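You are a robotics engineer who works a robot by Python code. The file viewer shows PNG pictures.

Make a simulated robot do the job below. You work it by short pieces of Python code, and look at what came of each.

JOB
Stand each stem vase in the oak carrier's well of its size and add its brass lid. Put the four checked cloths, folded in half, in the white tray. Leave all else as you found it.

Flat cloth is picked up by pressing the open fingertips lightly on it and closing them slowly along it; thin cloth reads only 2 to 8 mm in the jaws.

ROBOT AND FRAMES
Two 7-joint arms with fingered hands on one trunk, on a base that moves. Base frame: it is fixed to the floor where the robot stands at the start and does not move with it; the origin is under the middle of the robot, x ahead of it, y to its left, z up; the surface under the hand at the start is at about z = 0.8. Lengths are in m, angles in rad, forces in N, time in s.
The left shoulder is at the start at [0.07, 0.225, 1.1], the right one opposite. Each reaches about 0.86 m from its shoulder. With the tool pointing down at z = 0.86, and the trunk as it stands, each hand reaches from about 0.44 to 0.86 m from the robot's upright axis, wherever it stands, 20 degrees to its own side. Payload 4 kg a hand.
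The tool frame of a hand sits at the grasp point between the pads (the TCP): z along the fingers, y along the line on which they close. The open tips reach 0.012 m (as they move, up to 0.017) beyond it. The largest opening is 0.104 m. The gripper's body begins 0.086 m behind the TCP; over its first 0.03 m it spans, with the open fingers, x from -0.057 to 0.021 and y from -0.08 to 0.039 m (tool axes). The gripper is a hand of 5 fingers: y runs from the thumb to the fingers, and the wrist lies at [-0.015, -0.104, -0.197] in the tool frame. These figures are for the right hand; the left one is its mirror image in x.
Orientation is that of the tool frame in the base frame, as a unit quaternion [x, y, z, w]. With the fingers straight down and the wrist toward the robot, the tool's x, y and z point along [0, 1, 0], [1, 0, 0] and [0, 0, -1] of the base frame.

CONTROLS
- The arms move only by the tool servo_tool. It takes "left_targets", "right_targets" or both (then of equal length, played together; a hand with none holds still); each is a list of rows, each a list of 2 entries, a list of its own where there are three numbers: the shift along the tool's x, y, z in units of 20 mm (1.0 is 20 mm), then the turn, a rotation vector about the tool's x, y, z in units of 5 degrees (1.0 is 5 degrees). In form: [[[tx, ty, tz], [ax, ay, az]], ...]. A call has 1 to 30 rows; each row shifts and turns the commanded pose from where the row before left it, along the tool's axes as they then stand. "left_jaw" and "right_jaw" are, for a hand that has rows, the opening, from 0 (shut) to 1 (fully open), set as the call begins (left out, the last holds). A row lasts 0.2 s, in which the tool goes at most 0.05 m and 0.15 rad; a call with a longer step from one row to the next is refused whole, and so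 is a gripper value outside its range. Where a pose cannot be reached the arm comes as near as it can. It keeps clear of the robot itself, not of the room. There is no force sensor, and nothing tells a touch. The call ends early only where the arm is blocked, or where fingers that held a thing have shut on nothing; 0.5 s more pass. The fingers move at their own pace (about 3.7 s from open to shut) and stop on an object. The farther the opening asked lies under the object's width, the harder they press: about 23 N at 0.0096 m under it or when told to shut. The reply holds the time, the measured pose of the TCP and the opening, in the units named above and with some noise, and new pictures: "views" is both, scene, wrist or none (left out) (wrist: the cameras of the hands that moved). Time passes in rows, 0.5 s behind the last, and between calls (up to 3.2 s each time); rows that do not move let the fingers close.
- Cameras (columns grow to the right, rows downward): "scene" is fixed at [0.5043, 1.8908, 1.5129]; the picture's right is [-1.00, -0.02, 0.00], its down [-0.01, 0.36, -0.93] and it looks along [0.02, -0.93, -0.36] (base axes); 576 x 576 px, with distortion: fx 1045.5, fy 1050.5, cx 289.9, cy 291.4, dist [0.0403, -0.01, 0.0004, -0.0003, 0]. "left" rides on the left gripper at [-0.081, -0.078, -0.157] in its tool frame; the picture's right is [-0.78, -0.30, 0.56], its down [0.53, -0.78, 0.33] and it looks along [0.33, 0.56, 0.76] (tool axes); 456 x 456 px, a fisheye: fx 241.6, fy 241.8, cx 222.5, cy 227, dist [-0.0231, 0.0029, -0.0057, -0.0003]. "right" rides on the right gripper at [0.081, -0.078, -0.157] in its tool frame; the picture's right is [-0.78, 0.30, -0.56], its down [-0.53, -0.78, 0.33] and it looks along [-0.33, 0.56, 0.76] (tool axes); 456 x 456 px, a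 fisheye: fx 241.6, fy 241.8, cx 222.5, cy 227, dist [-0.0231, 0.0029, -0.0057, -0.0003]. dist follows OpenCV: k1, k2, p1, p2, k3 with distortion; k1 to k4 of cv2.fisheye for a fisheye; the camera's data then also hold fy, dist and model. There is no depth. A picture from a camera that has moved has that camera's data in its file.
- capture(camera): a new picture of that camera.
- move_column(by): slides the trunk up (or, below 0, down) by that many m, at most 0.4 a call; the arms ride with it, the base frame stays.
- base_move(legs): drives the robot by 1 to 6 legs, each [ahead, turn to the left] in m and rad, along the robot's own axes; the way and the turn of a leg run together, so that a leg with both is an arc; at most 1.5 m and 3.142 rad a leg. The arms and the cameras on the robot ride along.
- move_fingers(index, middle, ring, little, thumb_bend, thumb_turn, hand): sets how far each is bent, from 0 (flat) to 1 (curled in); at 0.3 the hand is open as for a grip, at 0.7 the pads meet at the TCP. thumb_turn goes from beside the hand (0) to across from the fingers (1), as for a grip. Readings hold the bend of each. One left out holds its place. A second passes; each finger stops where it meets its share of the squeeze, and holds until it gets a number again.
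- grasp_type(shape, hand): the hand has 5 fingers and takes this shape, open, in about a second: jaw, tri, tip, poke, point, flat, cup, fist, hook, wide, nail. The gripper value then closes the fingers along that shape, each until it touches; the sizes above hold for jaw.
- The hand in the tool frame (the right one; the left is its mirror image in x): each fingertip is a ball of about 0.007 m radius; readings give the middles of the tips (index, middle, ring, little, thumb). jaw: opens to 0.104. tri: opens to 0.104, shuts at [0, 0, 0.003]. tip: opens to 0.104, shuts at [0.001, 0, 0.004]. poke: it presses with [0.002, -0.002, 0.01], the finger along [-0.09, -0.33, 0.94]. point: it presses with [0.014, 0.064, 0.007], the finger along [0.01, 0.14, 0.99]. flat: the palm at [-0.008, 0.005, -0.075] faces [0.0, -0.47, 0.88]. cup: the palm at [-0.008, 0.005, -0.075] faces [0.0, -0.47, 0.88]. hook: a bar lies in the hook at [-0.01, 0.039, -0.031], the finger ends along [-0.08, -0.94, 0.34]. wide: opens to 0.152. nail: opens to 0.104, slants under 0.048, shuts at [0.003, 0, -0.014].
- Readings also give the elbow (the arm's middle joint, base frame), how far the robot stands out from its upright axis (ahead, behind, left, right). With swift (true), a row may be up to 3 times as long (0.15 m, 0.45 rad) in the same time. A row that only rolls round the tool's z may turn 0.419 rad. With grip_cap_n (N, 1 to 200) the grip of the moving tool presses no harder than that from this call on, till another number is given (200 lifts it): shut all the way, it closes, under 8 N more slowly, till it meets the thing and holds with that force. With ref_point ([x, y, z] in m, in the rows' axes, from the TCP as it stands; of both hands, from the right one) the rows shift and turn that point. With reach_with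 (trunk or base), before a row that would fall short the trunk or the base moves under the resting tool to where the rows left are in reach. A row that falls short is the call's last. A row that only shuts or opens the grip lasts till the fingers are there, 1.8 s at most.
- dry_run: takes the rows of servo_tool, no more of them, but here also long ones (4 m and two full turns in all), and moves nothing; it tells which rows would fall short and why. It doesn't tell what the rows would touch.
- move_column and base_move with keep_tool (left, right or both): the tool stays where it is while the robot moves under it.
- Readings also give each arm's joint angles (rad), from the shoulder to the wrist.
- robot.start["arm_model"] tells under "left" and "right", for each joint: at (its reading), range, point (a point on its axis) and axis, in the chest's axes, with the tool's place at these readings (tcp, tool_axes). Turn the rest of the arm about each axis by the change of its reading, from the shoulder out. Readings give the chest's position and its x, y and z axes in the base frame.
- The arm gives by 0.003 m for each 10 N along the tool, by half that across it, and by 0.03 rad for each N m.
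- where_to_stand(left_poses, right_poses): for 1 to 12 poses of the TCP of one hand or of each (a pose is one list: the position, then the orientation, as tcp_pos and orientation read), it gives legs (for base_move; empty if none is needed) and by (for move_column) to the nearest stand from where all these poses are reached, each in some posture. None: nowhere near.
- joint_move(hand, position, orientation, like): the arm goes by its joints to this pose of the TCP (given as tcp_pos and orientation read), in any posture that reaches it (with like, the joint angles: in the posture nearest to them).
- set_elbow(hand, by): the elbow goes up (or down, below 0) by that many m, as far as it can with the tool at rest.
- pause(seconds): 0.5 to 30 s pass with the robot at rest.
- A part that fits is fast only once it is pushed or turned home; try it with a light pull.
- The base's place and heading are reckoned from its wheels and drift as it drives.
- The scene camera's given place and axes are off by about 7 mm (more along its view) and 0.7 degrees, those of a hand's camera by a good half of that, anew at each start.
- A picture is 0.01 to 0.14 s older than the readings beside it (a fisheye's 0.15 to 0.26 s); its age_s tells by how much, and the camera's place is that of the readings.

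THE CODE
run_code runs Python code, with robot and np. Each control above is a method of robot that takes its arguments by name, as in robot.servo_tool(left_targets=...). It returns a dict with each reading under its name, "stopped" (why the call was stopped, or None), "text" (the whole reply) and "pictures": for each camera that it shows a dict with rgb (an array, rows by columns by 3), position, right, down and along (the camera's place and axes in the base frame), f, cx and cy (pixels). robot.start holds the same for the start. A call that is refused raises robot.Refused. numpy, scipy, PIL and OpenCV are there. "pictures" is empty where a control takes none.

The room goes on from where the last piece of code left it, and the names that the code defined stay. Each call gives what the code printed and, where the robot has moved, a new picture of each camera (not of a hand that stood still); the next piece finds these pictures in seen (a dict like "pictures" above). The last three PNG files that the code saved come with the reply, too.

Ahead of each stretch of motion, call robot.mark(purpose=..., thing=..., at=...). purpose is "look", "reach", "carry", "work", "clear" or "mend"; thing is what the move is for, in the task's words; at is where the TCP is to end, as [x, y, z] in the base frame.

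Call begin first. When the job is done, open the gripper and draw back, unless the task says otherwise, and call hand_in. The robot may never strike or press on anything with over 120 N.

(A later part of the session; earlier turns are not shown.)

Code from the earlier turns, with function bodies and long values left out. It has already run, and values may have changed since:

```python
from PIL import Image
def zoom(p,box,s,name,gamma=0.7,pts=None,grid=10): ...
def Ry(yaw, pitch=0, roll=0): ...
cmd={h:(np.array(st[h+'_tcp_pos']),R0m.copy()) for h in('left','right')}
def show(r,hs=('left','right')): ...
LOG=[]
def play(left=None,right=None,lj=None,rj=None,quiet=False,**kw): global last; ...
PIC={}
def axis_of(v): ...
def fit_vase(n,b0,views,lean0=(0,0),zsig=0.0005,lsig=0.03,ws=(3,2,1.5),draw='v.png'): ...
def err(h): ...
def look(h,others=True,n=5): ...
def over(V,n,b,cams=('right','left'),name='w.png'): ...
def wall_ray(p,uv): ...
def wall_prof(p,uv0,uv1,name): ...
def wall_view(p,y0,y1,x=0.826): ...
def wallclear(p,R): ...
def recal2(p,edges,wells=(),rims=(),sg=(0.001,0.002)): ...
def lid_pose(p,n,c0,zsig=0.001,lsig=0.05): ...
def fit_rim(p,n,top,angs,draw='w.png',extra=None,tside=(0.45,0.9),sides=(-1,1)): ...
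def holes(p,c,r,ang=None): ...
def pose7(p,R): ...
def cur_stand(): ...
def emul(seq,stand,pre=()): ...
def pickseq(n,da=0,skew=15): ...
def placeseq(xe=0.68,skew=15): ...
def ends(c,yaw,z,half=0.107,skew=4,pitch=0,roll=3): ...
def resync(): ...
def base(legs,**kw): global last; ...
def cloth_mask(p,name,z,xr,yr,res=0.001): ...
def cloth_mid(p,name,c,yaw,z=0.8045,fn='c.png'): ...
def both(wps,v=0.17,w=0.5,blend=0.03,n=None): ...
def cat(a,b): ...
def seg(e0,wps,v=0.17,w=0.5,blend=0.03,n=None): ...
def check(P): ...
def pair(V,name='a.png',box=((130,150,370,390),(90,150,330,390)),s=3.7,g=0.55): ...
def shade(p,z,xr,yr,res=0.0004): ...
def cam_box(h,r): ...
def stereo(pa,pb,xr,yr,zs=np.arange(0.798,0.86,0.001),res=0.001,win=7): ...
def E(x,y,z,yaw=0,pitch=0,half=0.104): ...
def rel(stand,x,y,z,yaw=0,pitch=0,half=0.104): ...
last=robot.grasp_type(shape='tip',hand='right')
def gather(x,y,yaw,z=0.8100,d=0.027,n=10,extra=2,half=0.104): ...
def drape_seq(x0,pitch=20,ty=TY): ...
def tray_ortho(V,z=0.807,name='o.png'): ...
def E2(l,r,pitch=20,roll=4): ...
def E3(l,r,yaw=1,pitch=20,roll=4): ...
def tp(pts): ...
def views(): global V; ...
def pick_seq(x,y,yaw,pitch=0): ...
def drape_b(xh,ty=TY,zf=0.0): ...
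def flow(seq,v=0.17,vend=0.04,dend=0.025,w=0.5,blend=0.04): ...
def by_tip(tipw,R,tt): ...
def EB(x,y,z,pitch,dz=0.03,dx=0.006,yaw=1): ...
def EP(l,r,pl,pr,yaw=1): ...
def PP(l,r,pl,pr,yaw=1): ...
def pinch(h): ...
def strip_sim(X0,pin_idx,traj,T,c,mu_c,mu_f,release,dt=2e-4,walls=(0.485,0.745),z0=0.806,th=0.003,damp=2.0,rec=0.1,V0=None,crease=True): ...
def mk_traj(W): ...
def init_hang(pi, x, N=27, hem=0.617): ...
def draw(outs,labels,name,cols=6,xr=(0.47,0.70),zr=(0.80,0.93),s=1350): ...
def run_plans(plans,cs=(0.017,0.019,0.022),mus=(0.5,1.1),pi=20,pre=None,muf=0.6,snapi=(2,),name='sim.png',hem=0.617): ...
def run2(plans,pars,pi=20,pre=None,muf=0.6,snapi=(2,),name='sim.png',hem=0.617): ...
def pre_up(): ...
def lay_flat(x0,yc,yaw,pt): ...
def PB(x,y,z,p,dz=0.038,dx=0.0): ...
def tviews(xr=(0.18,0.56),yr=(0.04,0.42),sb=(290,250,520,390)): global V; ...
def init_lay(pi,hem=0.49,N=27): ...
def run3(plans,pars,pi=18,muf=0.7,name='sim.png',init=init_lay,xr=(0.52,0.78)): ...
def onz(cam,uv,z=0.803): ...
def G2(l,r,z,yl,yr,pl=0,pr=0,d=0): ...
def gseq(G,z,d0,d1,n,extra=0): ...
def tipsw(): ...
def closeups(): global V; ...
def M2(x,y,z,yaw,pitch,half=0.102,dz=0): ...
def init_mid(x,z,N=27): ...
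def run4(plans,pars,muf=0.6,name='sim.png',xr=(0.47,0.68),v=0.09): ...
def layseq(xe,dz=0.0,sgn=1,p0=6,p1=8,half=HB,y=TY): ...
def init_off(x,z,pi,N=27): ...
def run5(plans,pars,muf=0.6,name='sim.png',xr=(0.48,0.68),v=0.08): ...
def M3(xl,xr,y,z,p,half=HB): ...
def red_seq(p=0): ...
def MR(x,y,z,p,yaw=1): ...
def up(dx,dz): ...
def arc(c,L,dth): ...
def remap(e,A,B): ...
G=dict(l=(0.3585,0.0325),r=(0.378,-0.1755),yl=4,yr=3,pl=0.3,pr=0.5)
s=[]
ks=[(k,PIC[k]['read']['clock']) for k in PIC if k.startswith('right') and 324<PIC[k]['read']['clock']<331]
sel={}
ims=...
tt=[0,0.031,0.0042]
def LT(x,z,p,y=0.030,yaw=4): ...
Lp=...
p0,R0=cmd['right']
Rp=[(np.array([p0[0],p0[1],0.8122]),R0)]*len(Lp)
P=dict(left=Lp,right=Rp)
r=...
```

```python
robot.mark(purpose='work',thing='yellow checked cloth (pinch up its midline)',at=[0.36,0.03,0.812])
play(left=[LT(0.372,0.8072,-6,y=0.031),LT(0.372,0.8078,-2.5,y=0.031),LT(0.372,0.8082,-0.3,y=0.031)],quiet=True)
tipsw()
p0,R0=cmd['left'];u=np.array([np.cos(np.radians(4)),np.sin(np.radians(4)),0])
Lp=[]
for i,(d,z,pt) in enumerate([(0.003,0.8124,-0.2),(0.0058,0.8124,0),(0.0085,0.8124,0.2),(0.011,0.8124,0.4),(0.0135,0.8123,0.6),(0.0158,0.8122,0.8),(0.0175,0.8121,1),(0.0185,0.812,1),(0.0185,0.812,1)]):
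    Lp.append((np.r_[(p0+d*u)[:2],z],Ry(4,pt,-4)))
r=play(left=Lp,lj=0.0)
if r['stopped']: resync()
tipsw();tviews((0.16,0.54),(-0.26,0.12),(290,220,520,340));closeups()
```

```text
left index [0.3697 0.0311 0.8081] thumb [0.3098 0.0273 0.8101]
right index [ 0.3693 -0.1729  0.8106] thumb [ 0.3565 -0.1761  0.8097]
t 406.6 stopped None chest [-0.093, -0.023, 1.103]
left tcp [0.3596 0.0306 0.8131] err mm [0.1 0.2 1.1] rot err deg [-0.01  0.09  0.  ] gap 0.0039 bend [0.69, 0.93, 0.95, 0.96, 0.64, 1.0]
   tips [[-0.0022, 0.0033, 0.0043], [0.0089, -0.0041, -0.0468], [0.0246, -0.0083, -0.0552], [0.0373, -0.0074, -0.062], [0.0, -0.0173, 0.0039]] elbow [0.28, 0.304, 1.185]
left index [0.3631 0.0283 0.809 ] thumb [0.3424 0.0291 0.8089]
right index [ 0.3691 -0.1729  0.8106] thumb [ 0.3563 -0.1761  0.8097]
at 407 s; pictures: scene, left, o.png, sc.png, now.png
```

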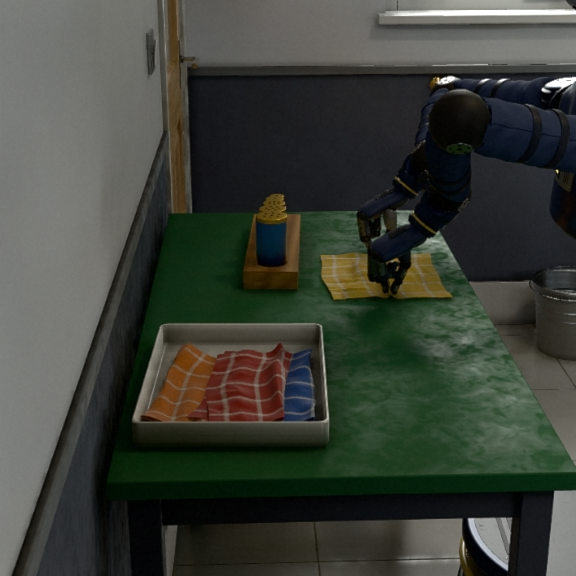

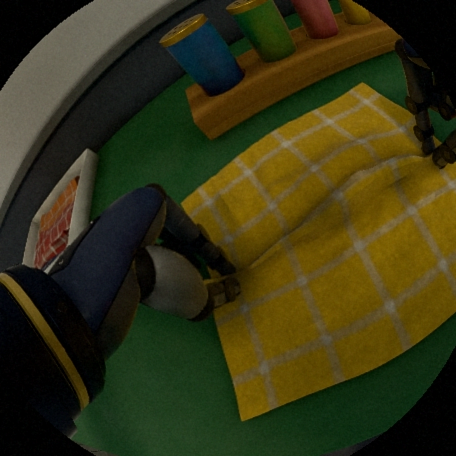

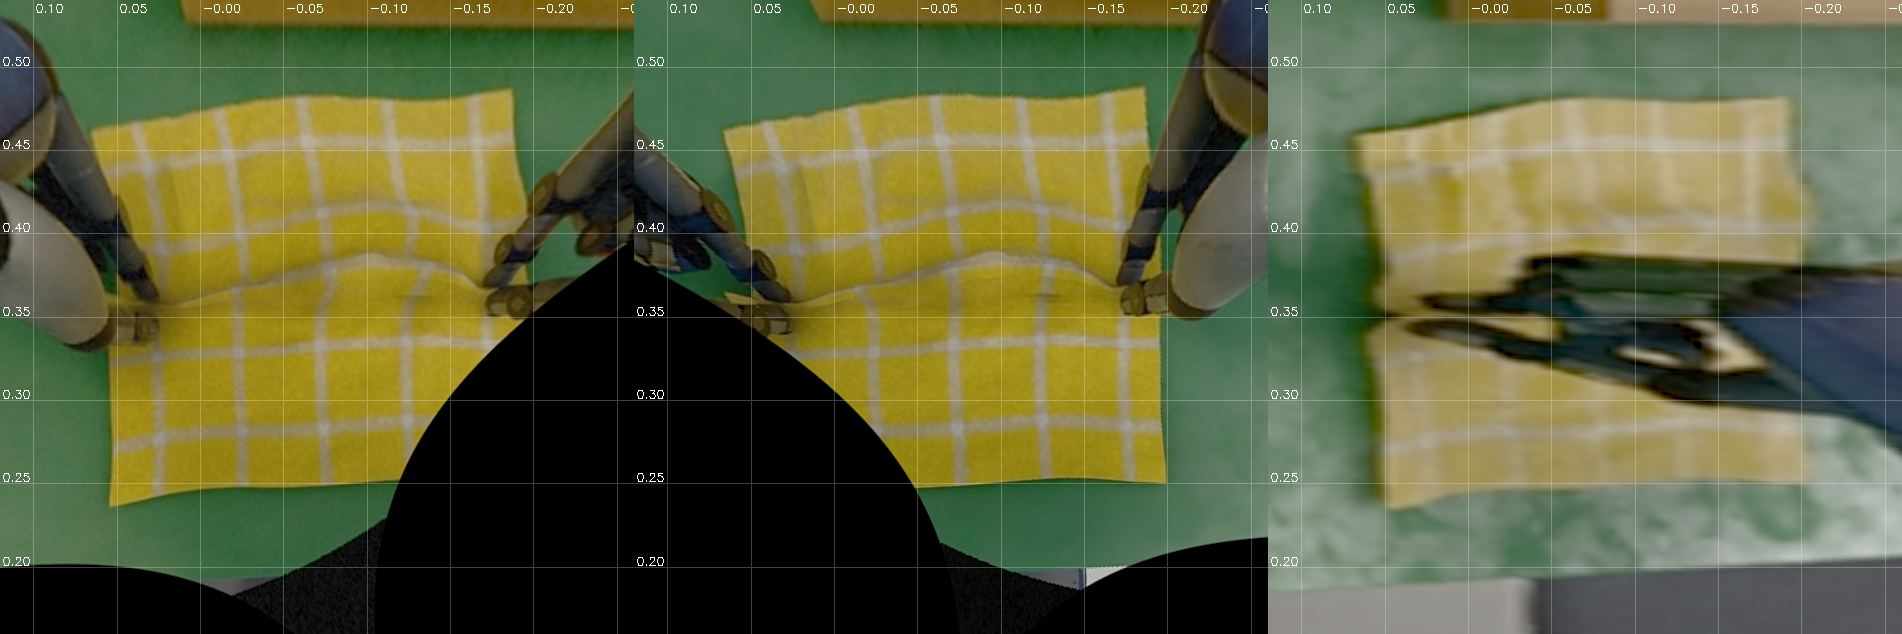

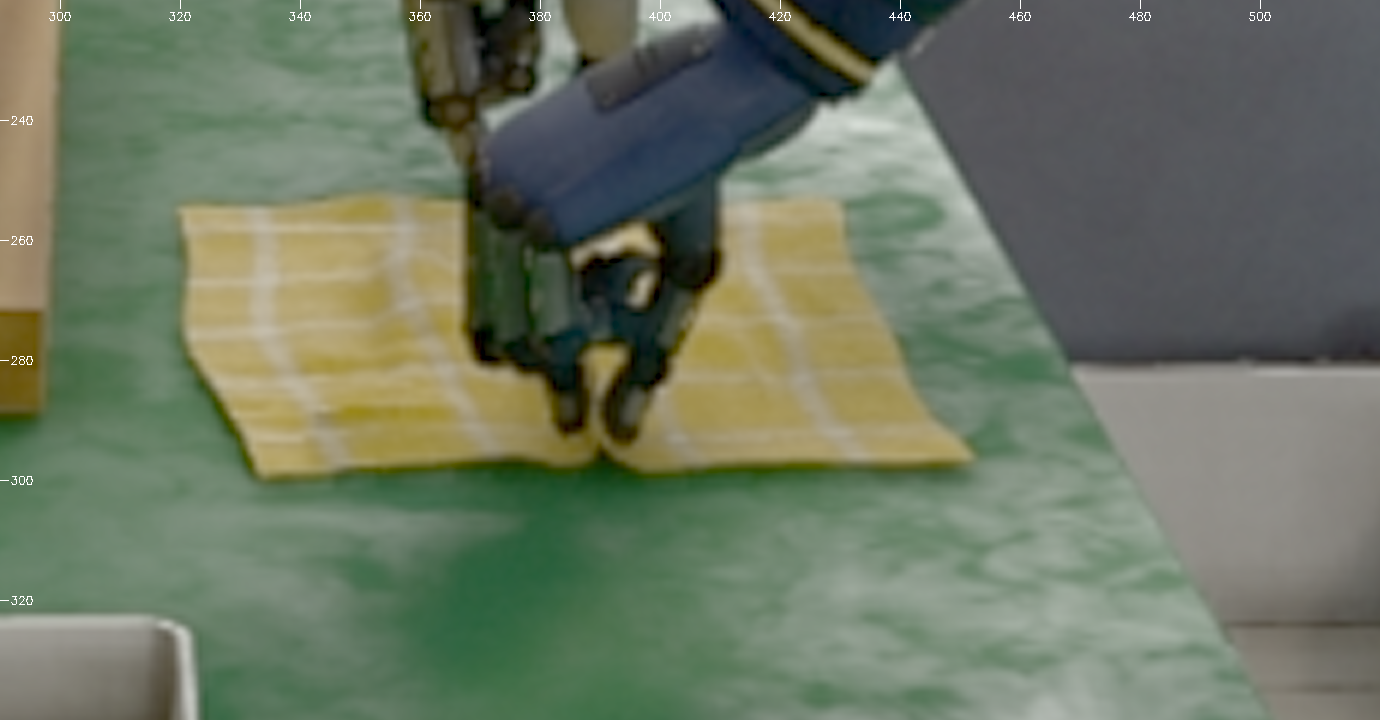

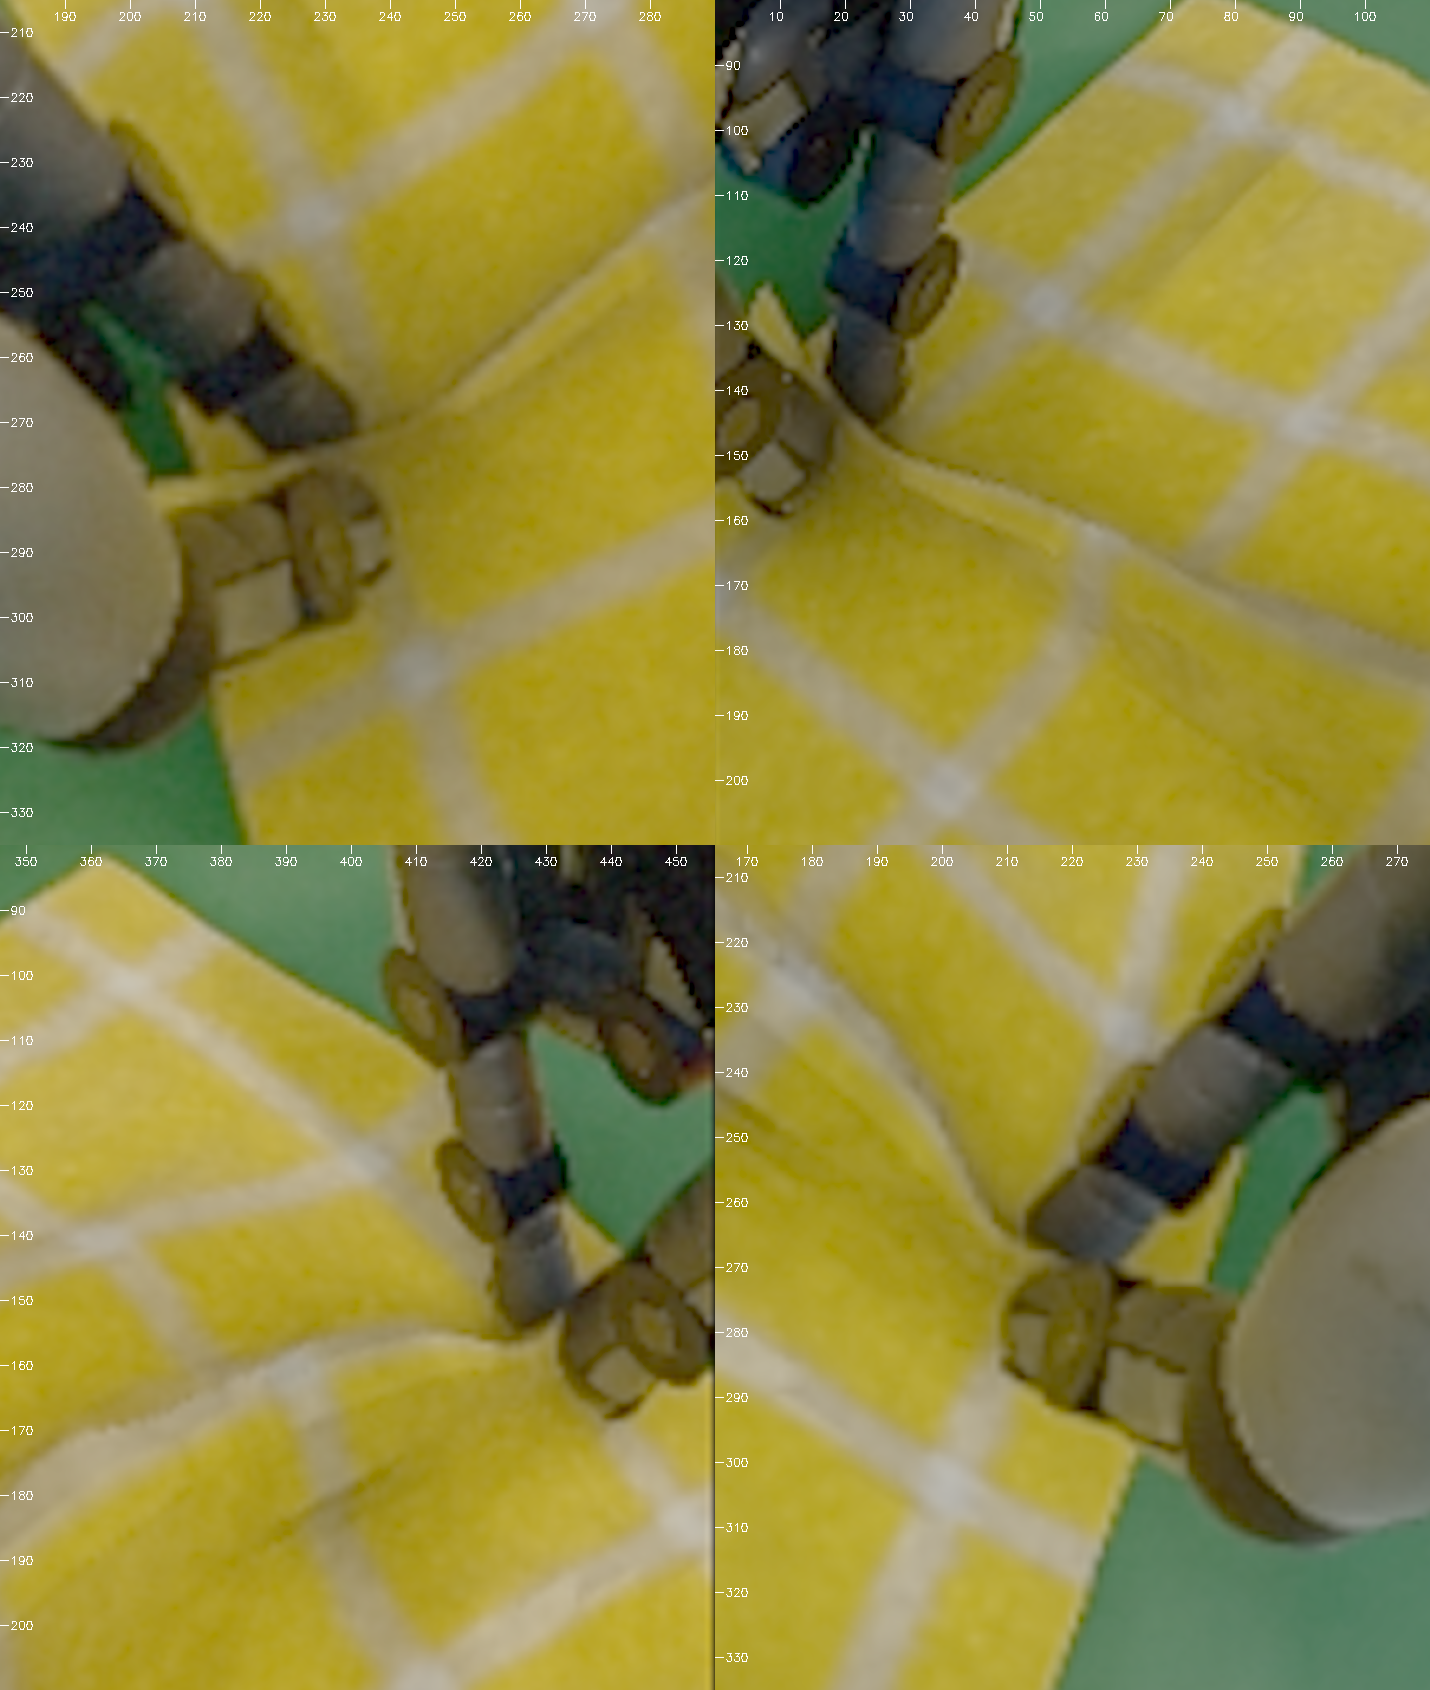

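```python
p0,R0=cmd['left']
r=play(left=[(p0+[-0.0015,0,0.002],R0),(p0+[-0.003,0,0.0022],R0),(p0+[-0.003,0,0.0022],R0)],lj=0.0)
if r['stopped']: resync()
tipsw();closeups()
```

```text
t 408.2 stopped None chest [-0.0929, -0.023, 1.103]
left tcp [0.3563 0.0307 0.8145] err mm [-0.2  0.3  0.3] rot err deg [-0.01  0.09  0.  ] gap 0.0 bend [0.71, 1.0, 1.0, 1.0, 0.67, 1.0]
   tips [[-0.0035, 0.0, 0.0032], [0.0082, -0.0025, -0.0589], [0.0254, -0.0059, -0.0654], [0.0365, -0.0063, -0.0699], [0.0, -0.0131, 0.0029]] elbow [0.28, 0.305, 1.186]
left index [0.3566 0.027  0.8116] thumb [0.3433 0.0296 0.8114]
right index [ 0.3692 -0.1729  0.8106] thumb [ 0.3564 -0.1761  0.8097]
at 408 s; pictures: scene, left, now.png
```

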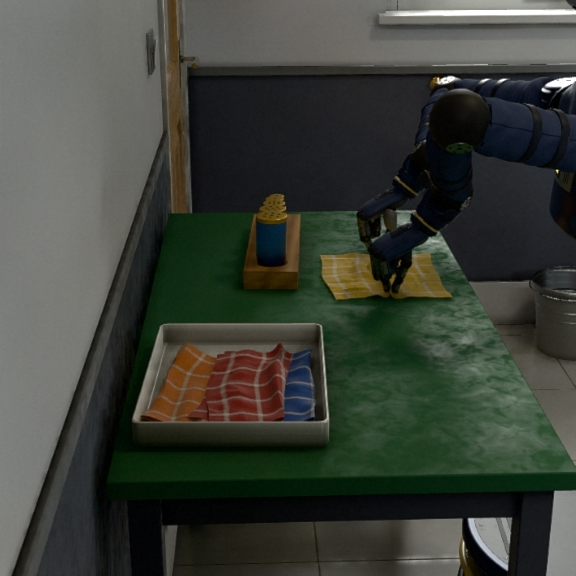

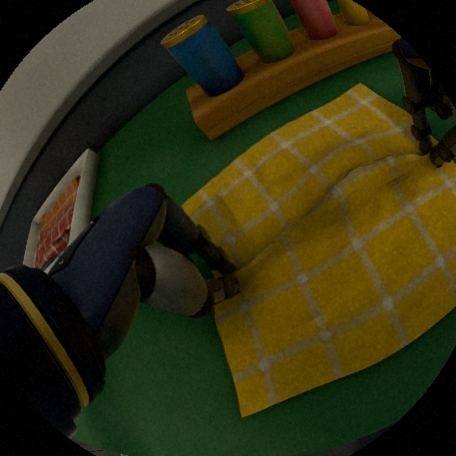

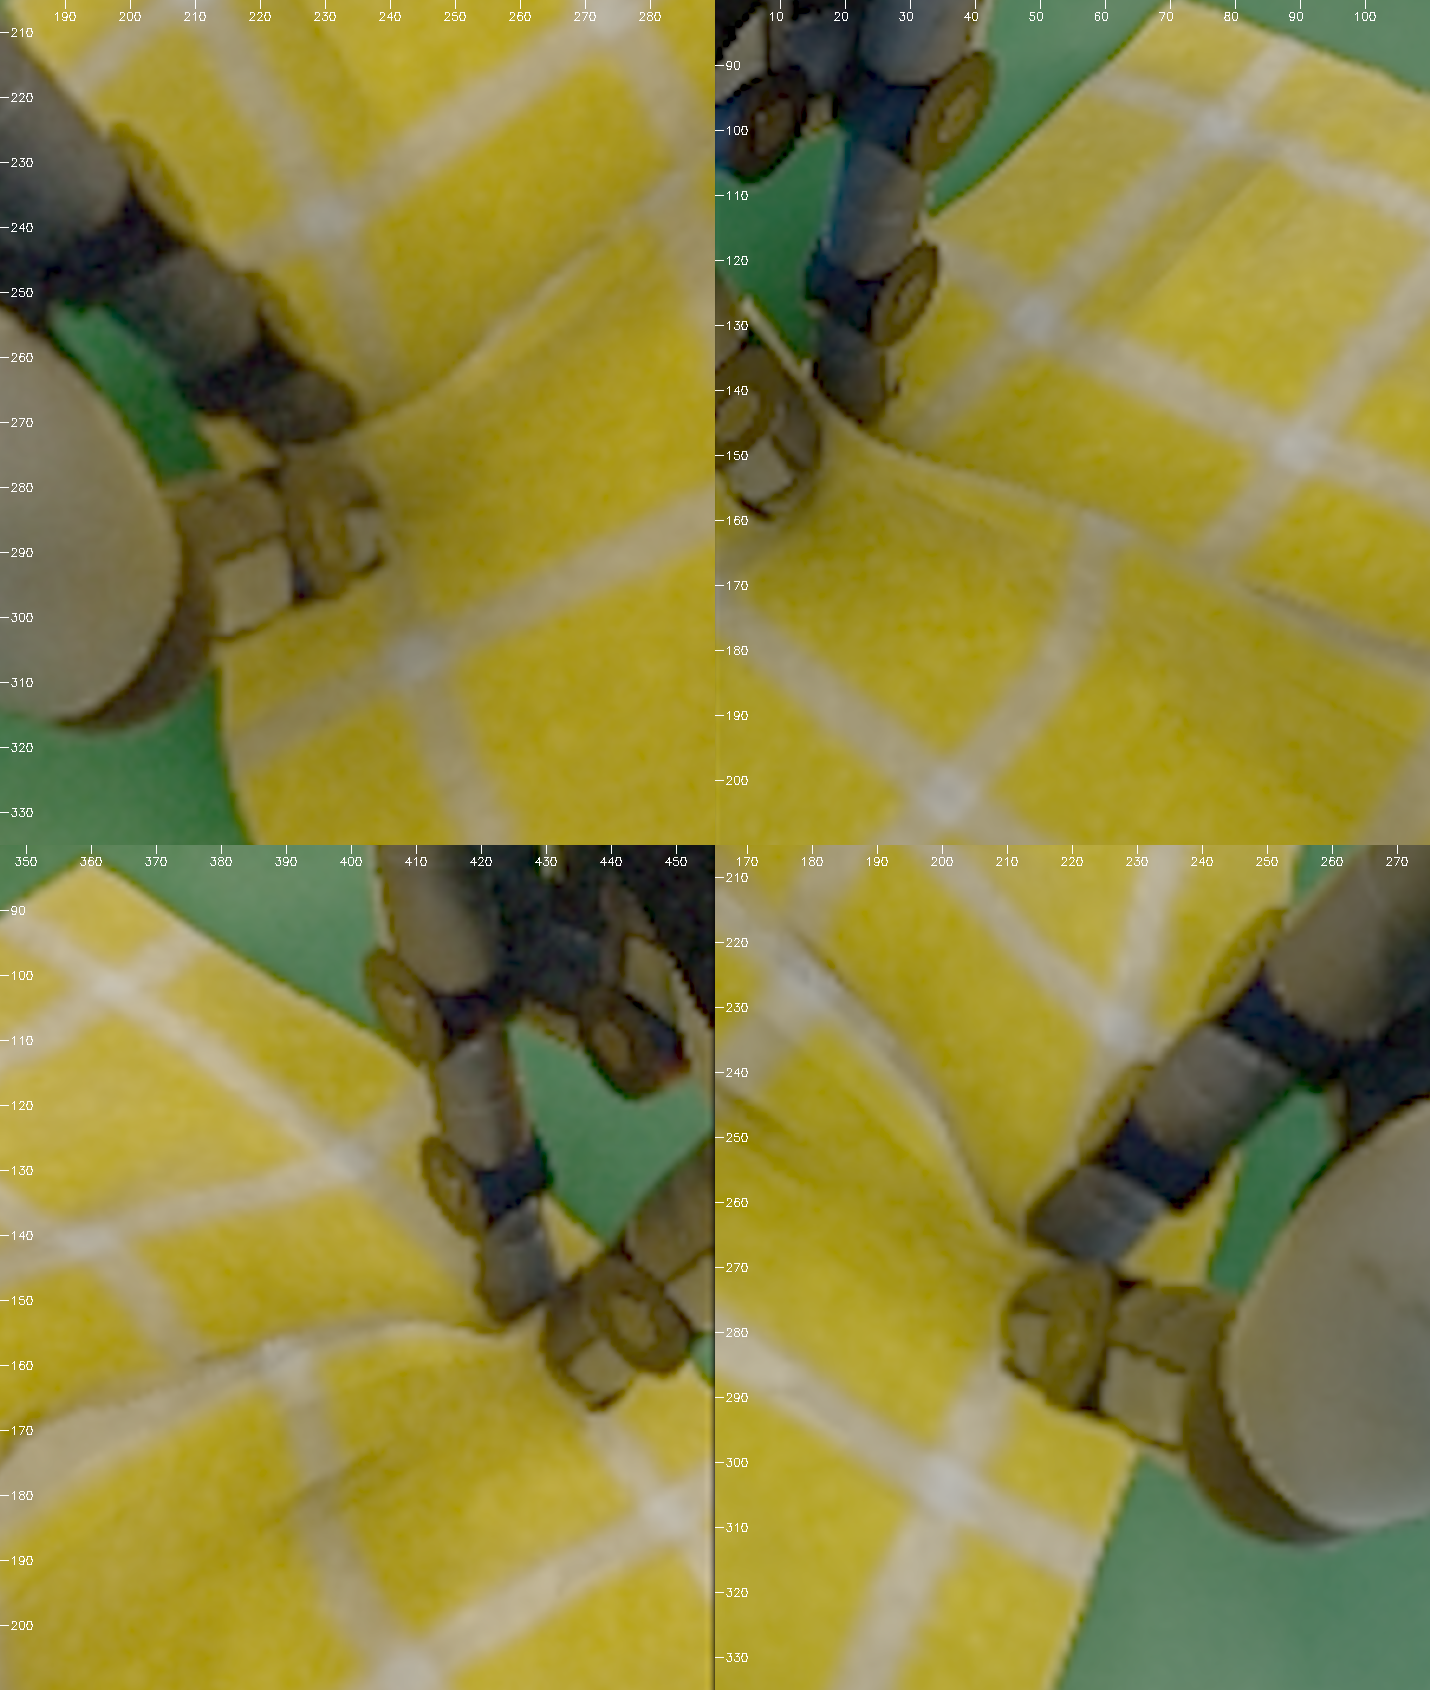

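```python
print(pinch('left'),pinch('right'))
HY=0.0995
def MY(x,y,z,p,yaw): return M2(x,y,z,yaw,p,HY)
P=flow([MY(0.3565,-0.073,0.85,1,3.5)],v=0.06,vend=0.06)
print(len(P['left']))
robot.mark(purpose='carry',thing='yellow checked cloth',at=[0.58,0.452,0.84])
r=play(**P)
if r['stopped']: resync()
tipsw();tviews((0.16,0.54),(-0.26,0.12),(290,200,520,320))
```

```text
[0.35   0.0283 0.8115] [ 0.3628 -0.1745  0.8101]
4
t 409.5 stopped None chest [-0.0926, -0.0233, 1.1027]
left tcp [0.3562 0.0287 0.8536] err mm [-0.6  0.   0.6] rot err deg [-0.01  0.07  0.02] gap 0.0 bend [0.71, 1.0, 1.0, 1.0, 0.67, 1.0]
   tips [[-0.0035, 0.0, 0.0032], [0.0082, -0.0025, -0.0589], [0.0248, -0.0045, -0.0657], [0.0368, -0.0052, -0.0713], [0.0, -0.0131, 0.0029]] elbow [0.268, 0.312, 1.215]
right tcp [ 0.3672 -0.1737  0.8514] err mm [-0.3 -0.4 -1.2] rot err deg [-0.14 -0.1  -0.05] gap 0.0015 bend [0.72, 1.0, 1.0, 1.0, 0.67, 1.0]
   tips [[0.0024, 0.0016, 0.0023], [-0.0086, -0.0019, -0.0586], [-0.0249, -0.0053, -0.0652], [-0.0373, -0.0049, -0.0699], [-0.0016, -0.0101, 0.0026]] elbow [0.184, -0.506, 1.09]
left index [0.3565 0.025  0.8507] thumb [0.3432 0.0277 0.8505]
right index [ 0.3687 -0.1711  0.8493] thumb [ 0.3573 -0.1757  0.8485]
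at 410 s; pictures: scene, right, left, o.png, sc.png, now.png
```

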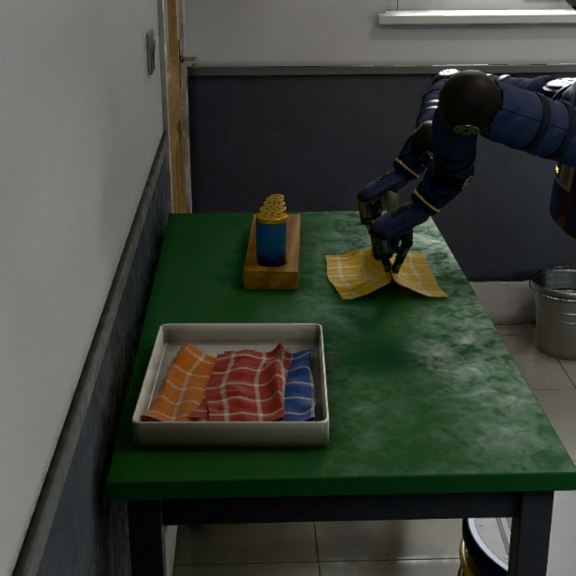

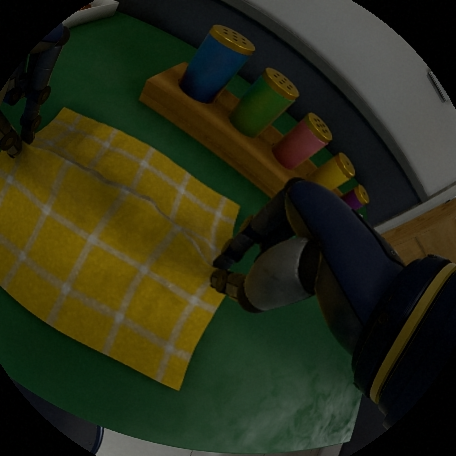

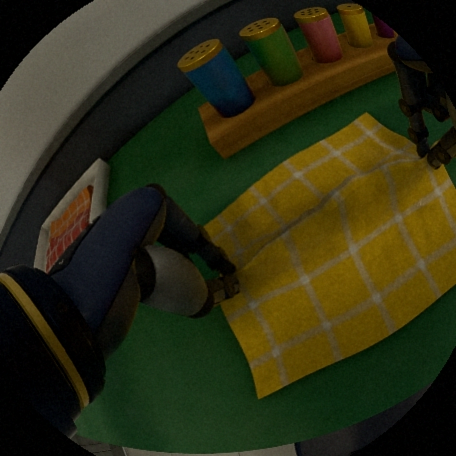

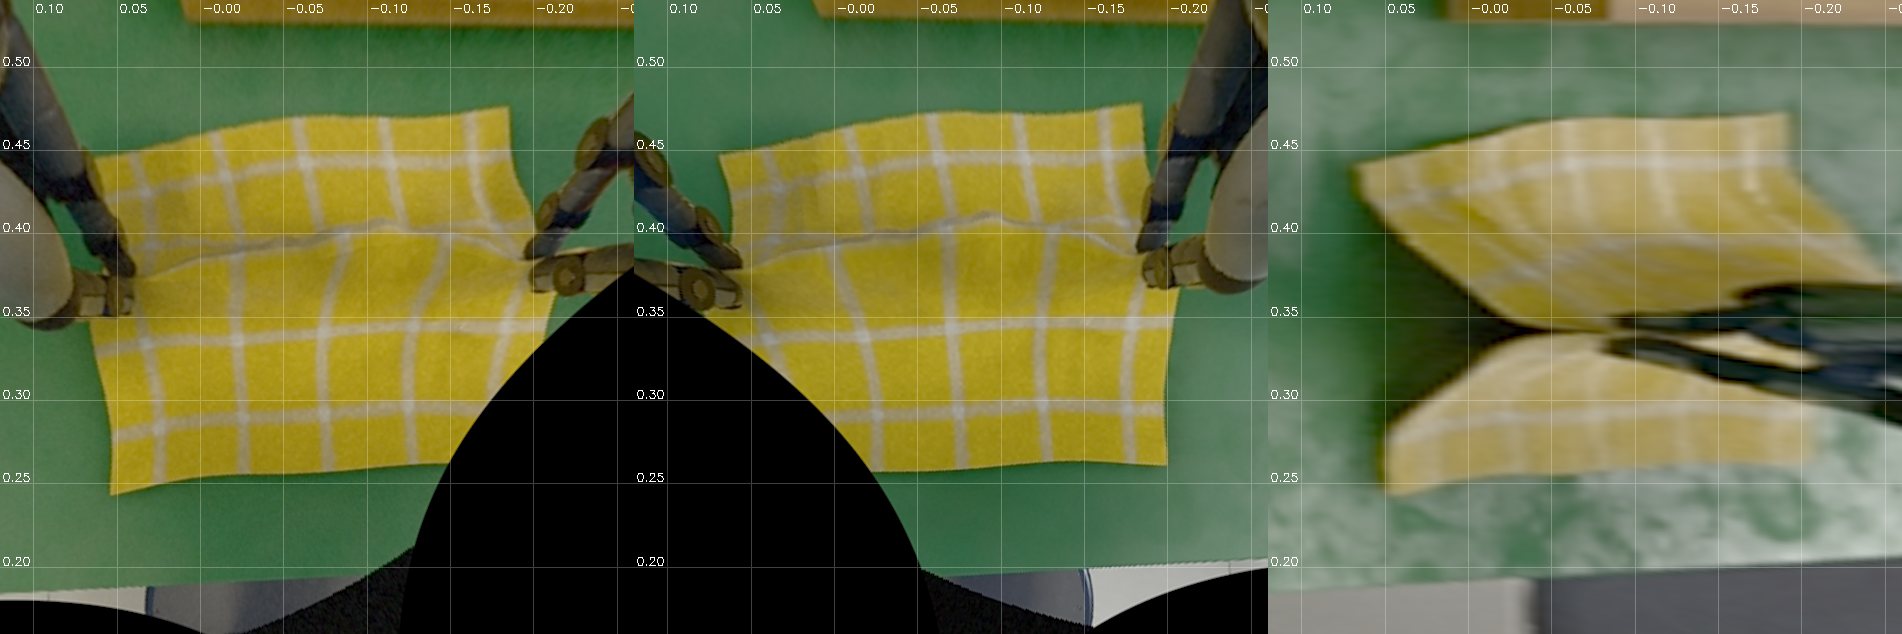

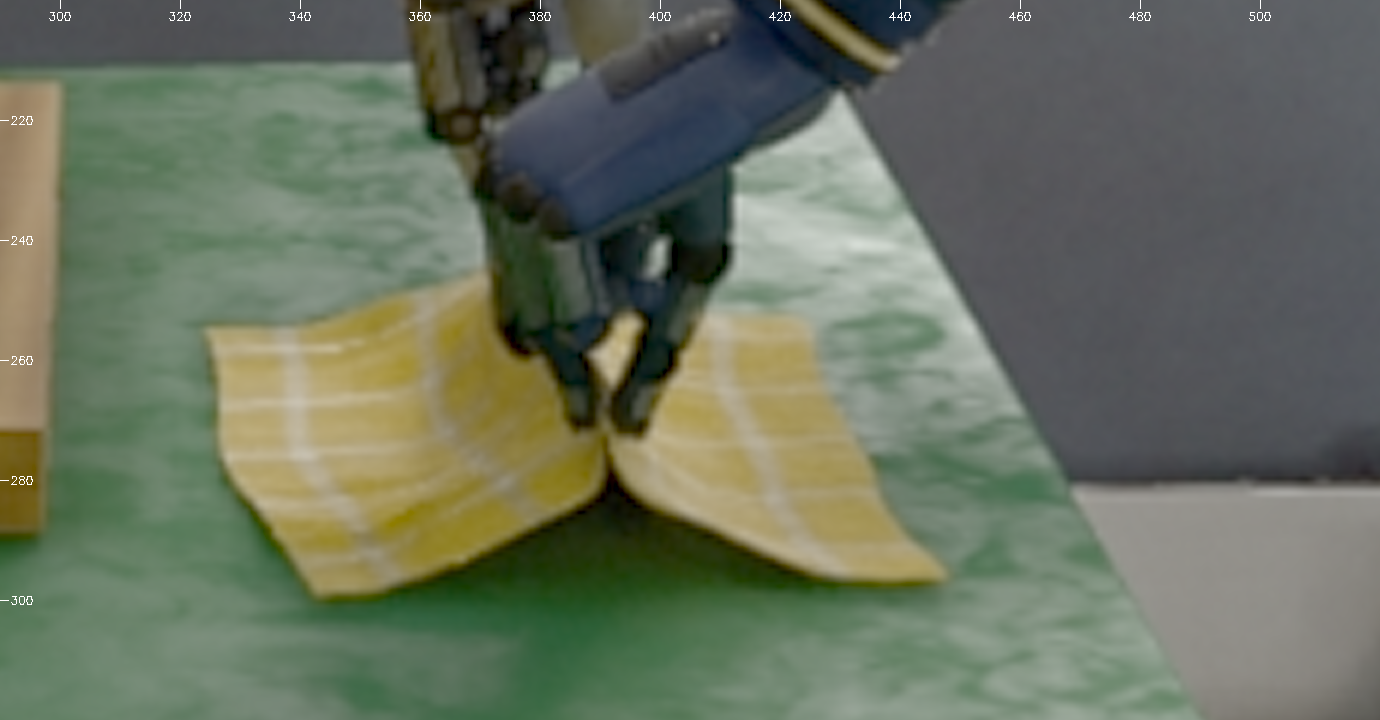

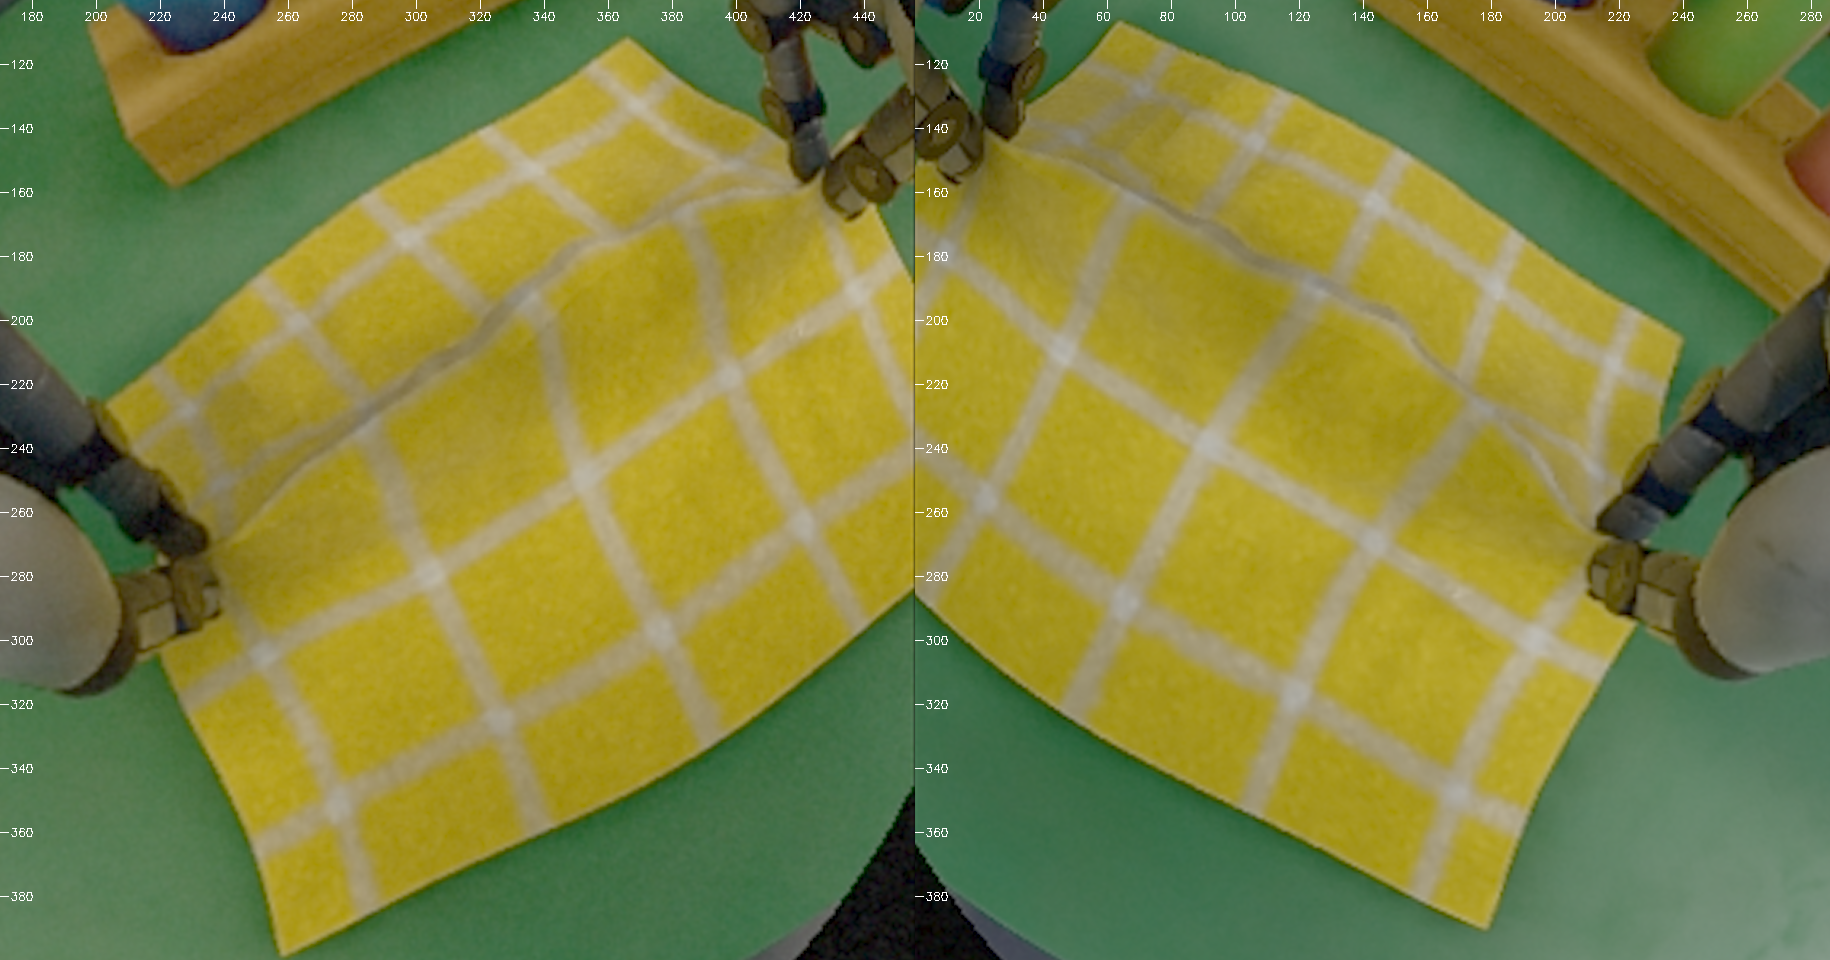

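```python
c=cur_stand();B=arc(c,0.155,33.5);print(B)
lay=[MY(x,0.452,z,p,1) for x,z,p in[(0.722,0.99,34),(0.715,0.958,32),(0.675,0.932,27),(0.632,0.888,18),(0.592,0.848,6),(0.575,0.838,2)]]
up1=MY(0.365,-0.073,0.995,10,3.5)
print(emul(lay,B,pre=[up1]))
P=flow([up1],v=0.13,vend=0.06);print(len(P['left']))
if check(P):
    r=play(**P)
    if not r['stopped']:
        tipsw()
        d=[np.linalg.norm(np.subtract(last[h+'_fingertips'][0],last[h+'_fingertips'][4])) for h in('left','right')];print(d)
        V=look('left',n=4);pair(V,'now.png',((170,100,456,400),(0,100,286,400)),3.2,0.45);zoom(V['scene'],(300,140,480,320),5,'sc.png',0.5,grid=20)
```

```text
[ 0.0536  0.021  33.6146  1.1027]
OK
8
t 411.6 stopped None chest [-0.0926, -0.0232, 1.1016]
left tcp [0.3649 0.0284 0.9992] err mm [ 0.2 -0.2  0.2] rot err deg [-0.05  0.21 -0.07] gap 0.0 bend [0.71, 1.0, 1.0, 1.0, 0.67, 1.0]
   tips [[-0.0035, 0.0, 0.0032], [0.0082, -0.0025, -0.0589], [0.0248, -0.0045, -0.0657], [0.0368, -0.0052, -0.0713], [0.0, -0.0131, 0.0029]] elbow [0.21, 0.336, 1.294]
right tcp [ 0.3741 -0.172   0.9967] err mm [-0.8  0.7 -1.4] rot err deg [ 0.01  0.05 -0.02] gap 0.0004 bend [0.72, 1.0, 1.0, 1.0, 0.68, 1.0]
   tips [[0.0032, -0.0008, 0.0011], [-0.0086, -0.0019, -0.0586], [-0.0249, -0.0053, -0.0652], [-0.0373, -0.0049, -0.0699], [-0.0009, -0.0108, 0.0026]] elbow [0.172, -0.511, 1.149]
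left index [0.3656 0.0247 0.9963] thumb [0.3525 0.0275 0.9941]
right index [ 0.3733 -0.1688  0.9957] thumb [ 0.364  -0.1733  0.9922]
[np.float64(0.013562816816576121), np.float64(0.01091146186356347)]
at 413 s; pictures: scene, right, left, now.png, sc.png
```

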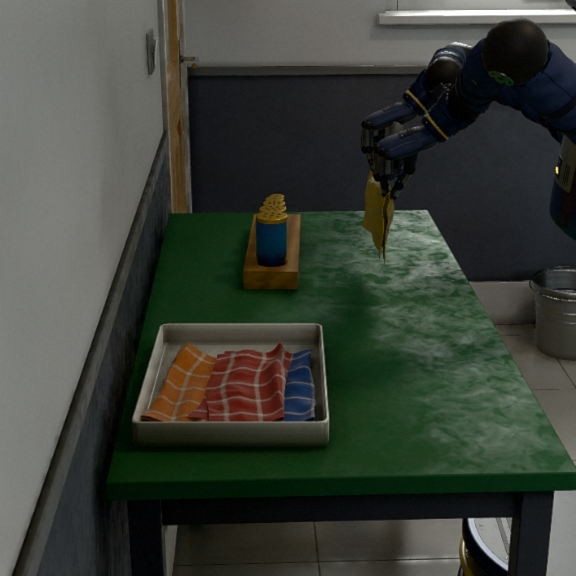

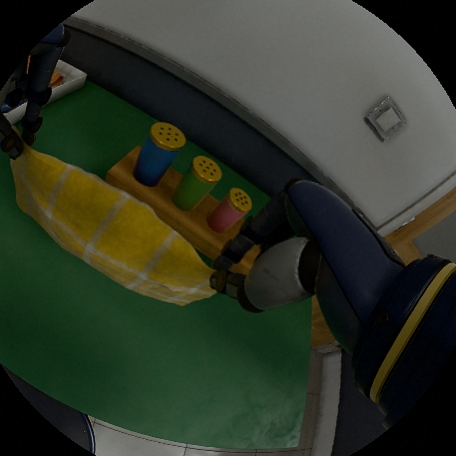

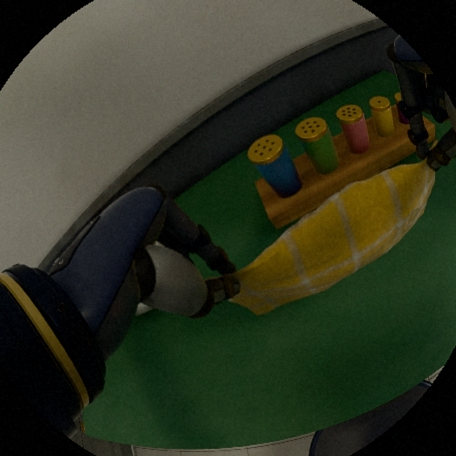

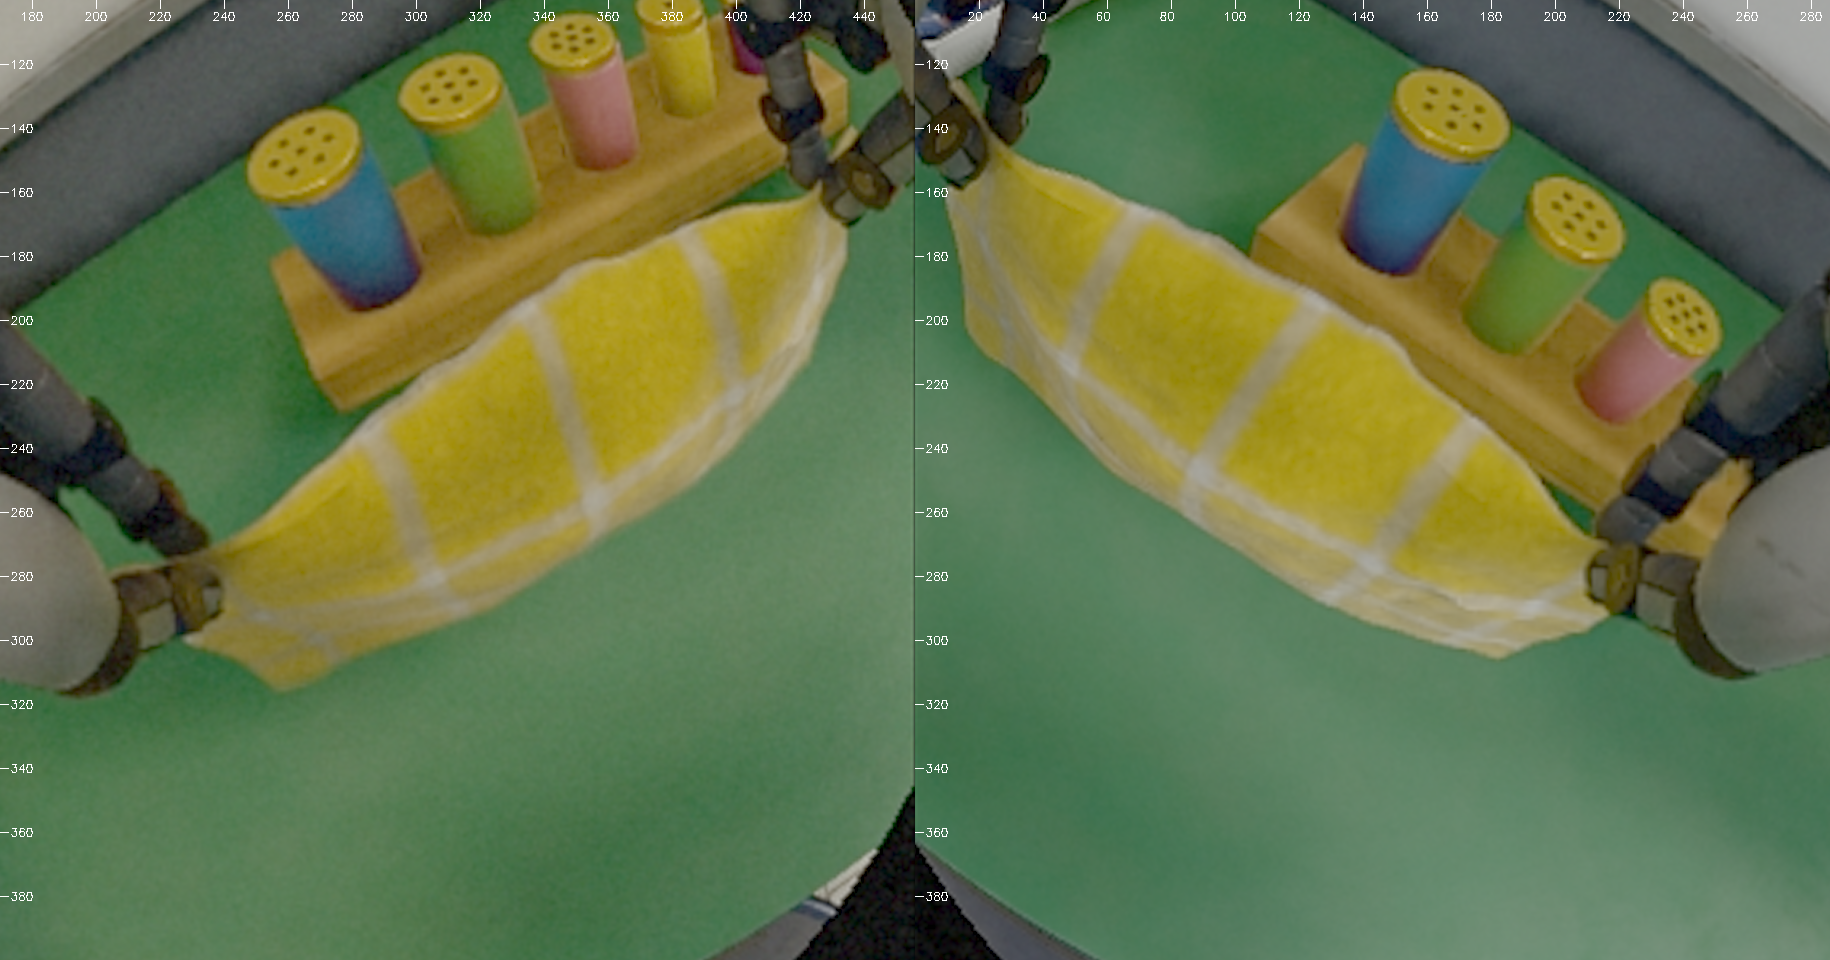

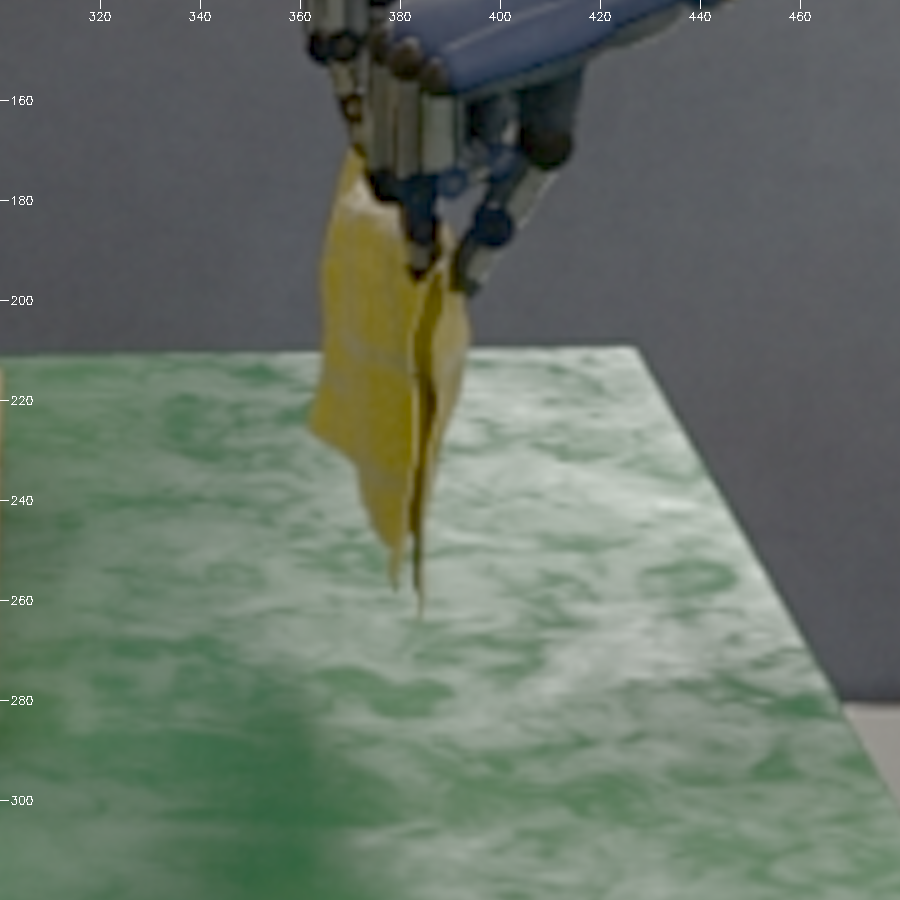

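```python
base([[0.155,33.5]])
d=[np.linalg.norm(np.subtract(last[h+'_fingertips'][0],last[h+'_fingertips'][4])) for h in('left','right')];print(d)
P=flow([MY(0.60,0.36,1.005,23,15),MY(0.716,0.452,0.992,33,1)],v=0.16,vend=0.04,blend=0.06);print(len(P['left']))
if not last['stopped'] and check(P):
    r=play(**P)
    if r['stopped']: resync()
tipsw();views()
```

```text
stopped None t 414.7 odo [0.0583, 0.0203, 0.58] stand [ 0.0568  0.0206 33.2578  1.1016] out [0.49, 0.27, 0.43, 0.55]
left [0.4118 0.3136 0.9994] yaw [ -0.6 -10.8  36.6]
right [0.5293 0.1509 0.9971] yaw [ 7.  -8.3 36.9]
[np.float64(0.013307516672918355), np.float64(0.01149521639639724)]
15
t 418.8 stopped None chest [0.0571, 0.0214, 1.1025]
left tcp [0.7186 0.5549 0.997 ] err mm [ 0.3  0.8 -0.8] rot err deg [ 0.13 -0.1  -0.2 ] gap 0.0 bend [0.71, 1.0, 1.0, 1.0, 0.67, 1.0]
   tips [[-0.0023, -0.0014, 0.0033], [0.0082, -0.0025, -0.0589], [0.0248, -0.0045, -0.0657], [0.0368, -0.0052, -0.0713], [0.0005, -0.0132, 0.0028]] elbow [0.231, 0.476, 1.092]
right tcp [0.7212 0.3522 0.9974] err mm [-0.2  0.5  0.2] rot err deg [ 0.02 -0.18  0.01] gap 0.0 bend [0.72, 1.0, 1.0, 1.0, 0.68, 1.0]
   tips [[0.0034, 0.0005, 0.0026], [-0.0086, -0.0019, -0.0586], [-0.0249, -0.0053, -0.0652], [-0.0373, -0.0049, -0.0699], [-0.0022, -0.0109, 0.0028]] elbow [0.537, 0.011, 1.135]
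left index [0.7192 0.5524 0.9936] thumb [0.7091 0.5551 0.9874]
right index [0.7228 0.3558 0.9957] thumb [0.7137 0.3501 0.989 ]
at 419 s; pictures: scene, right, left, now.png, sc.png, o.png
```

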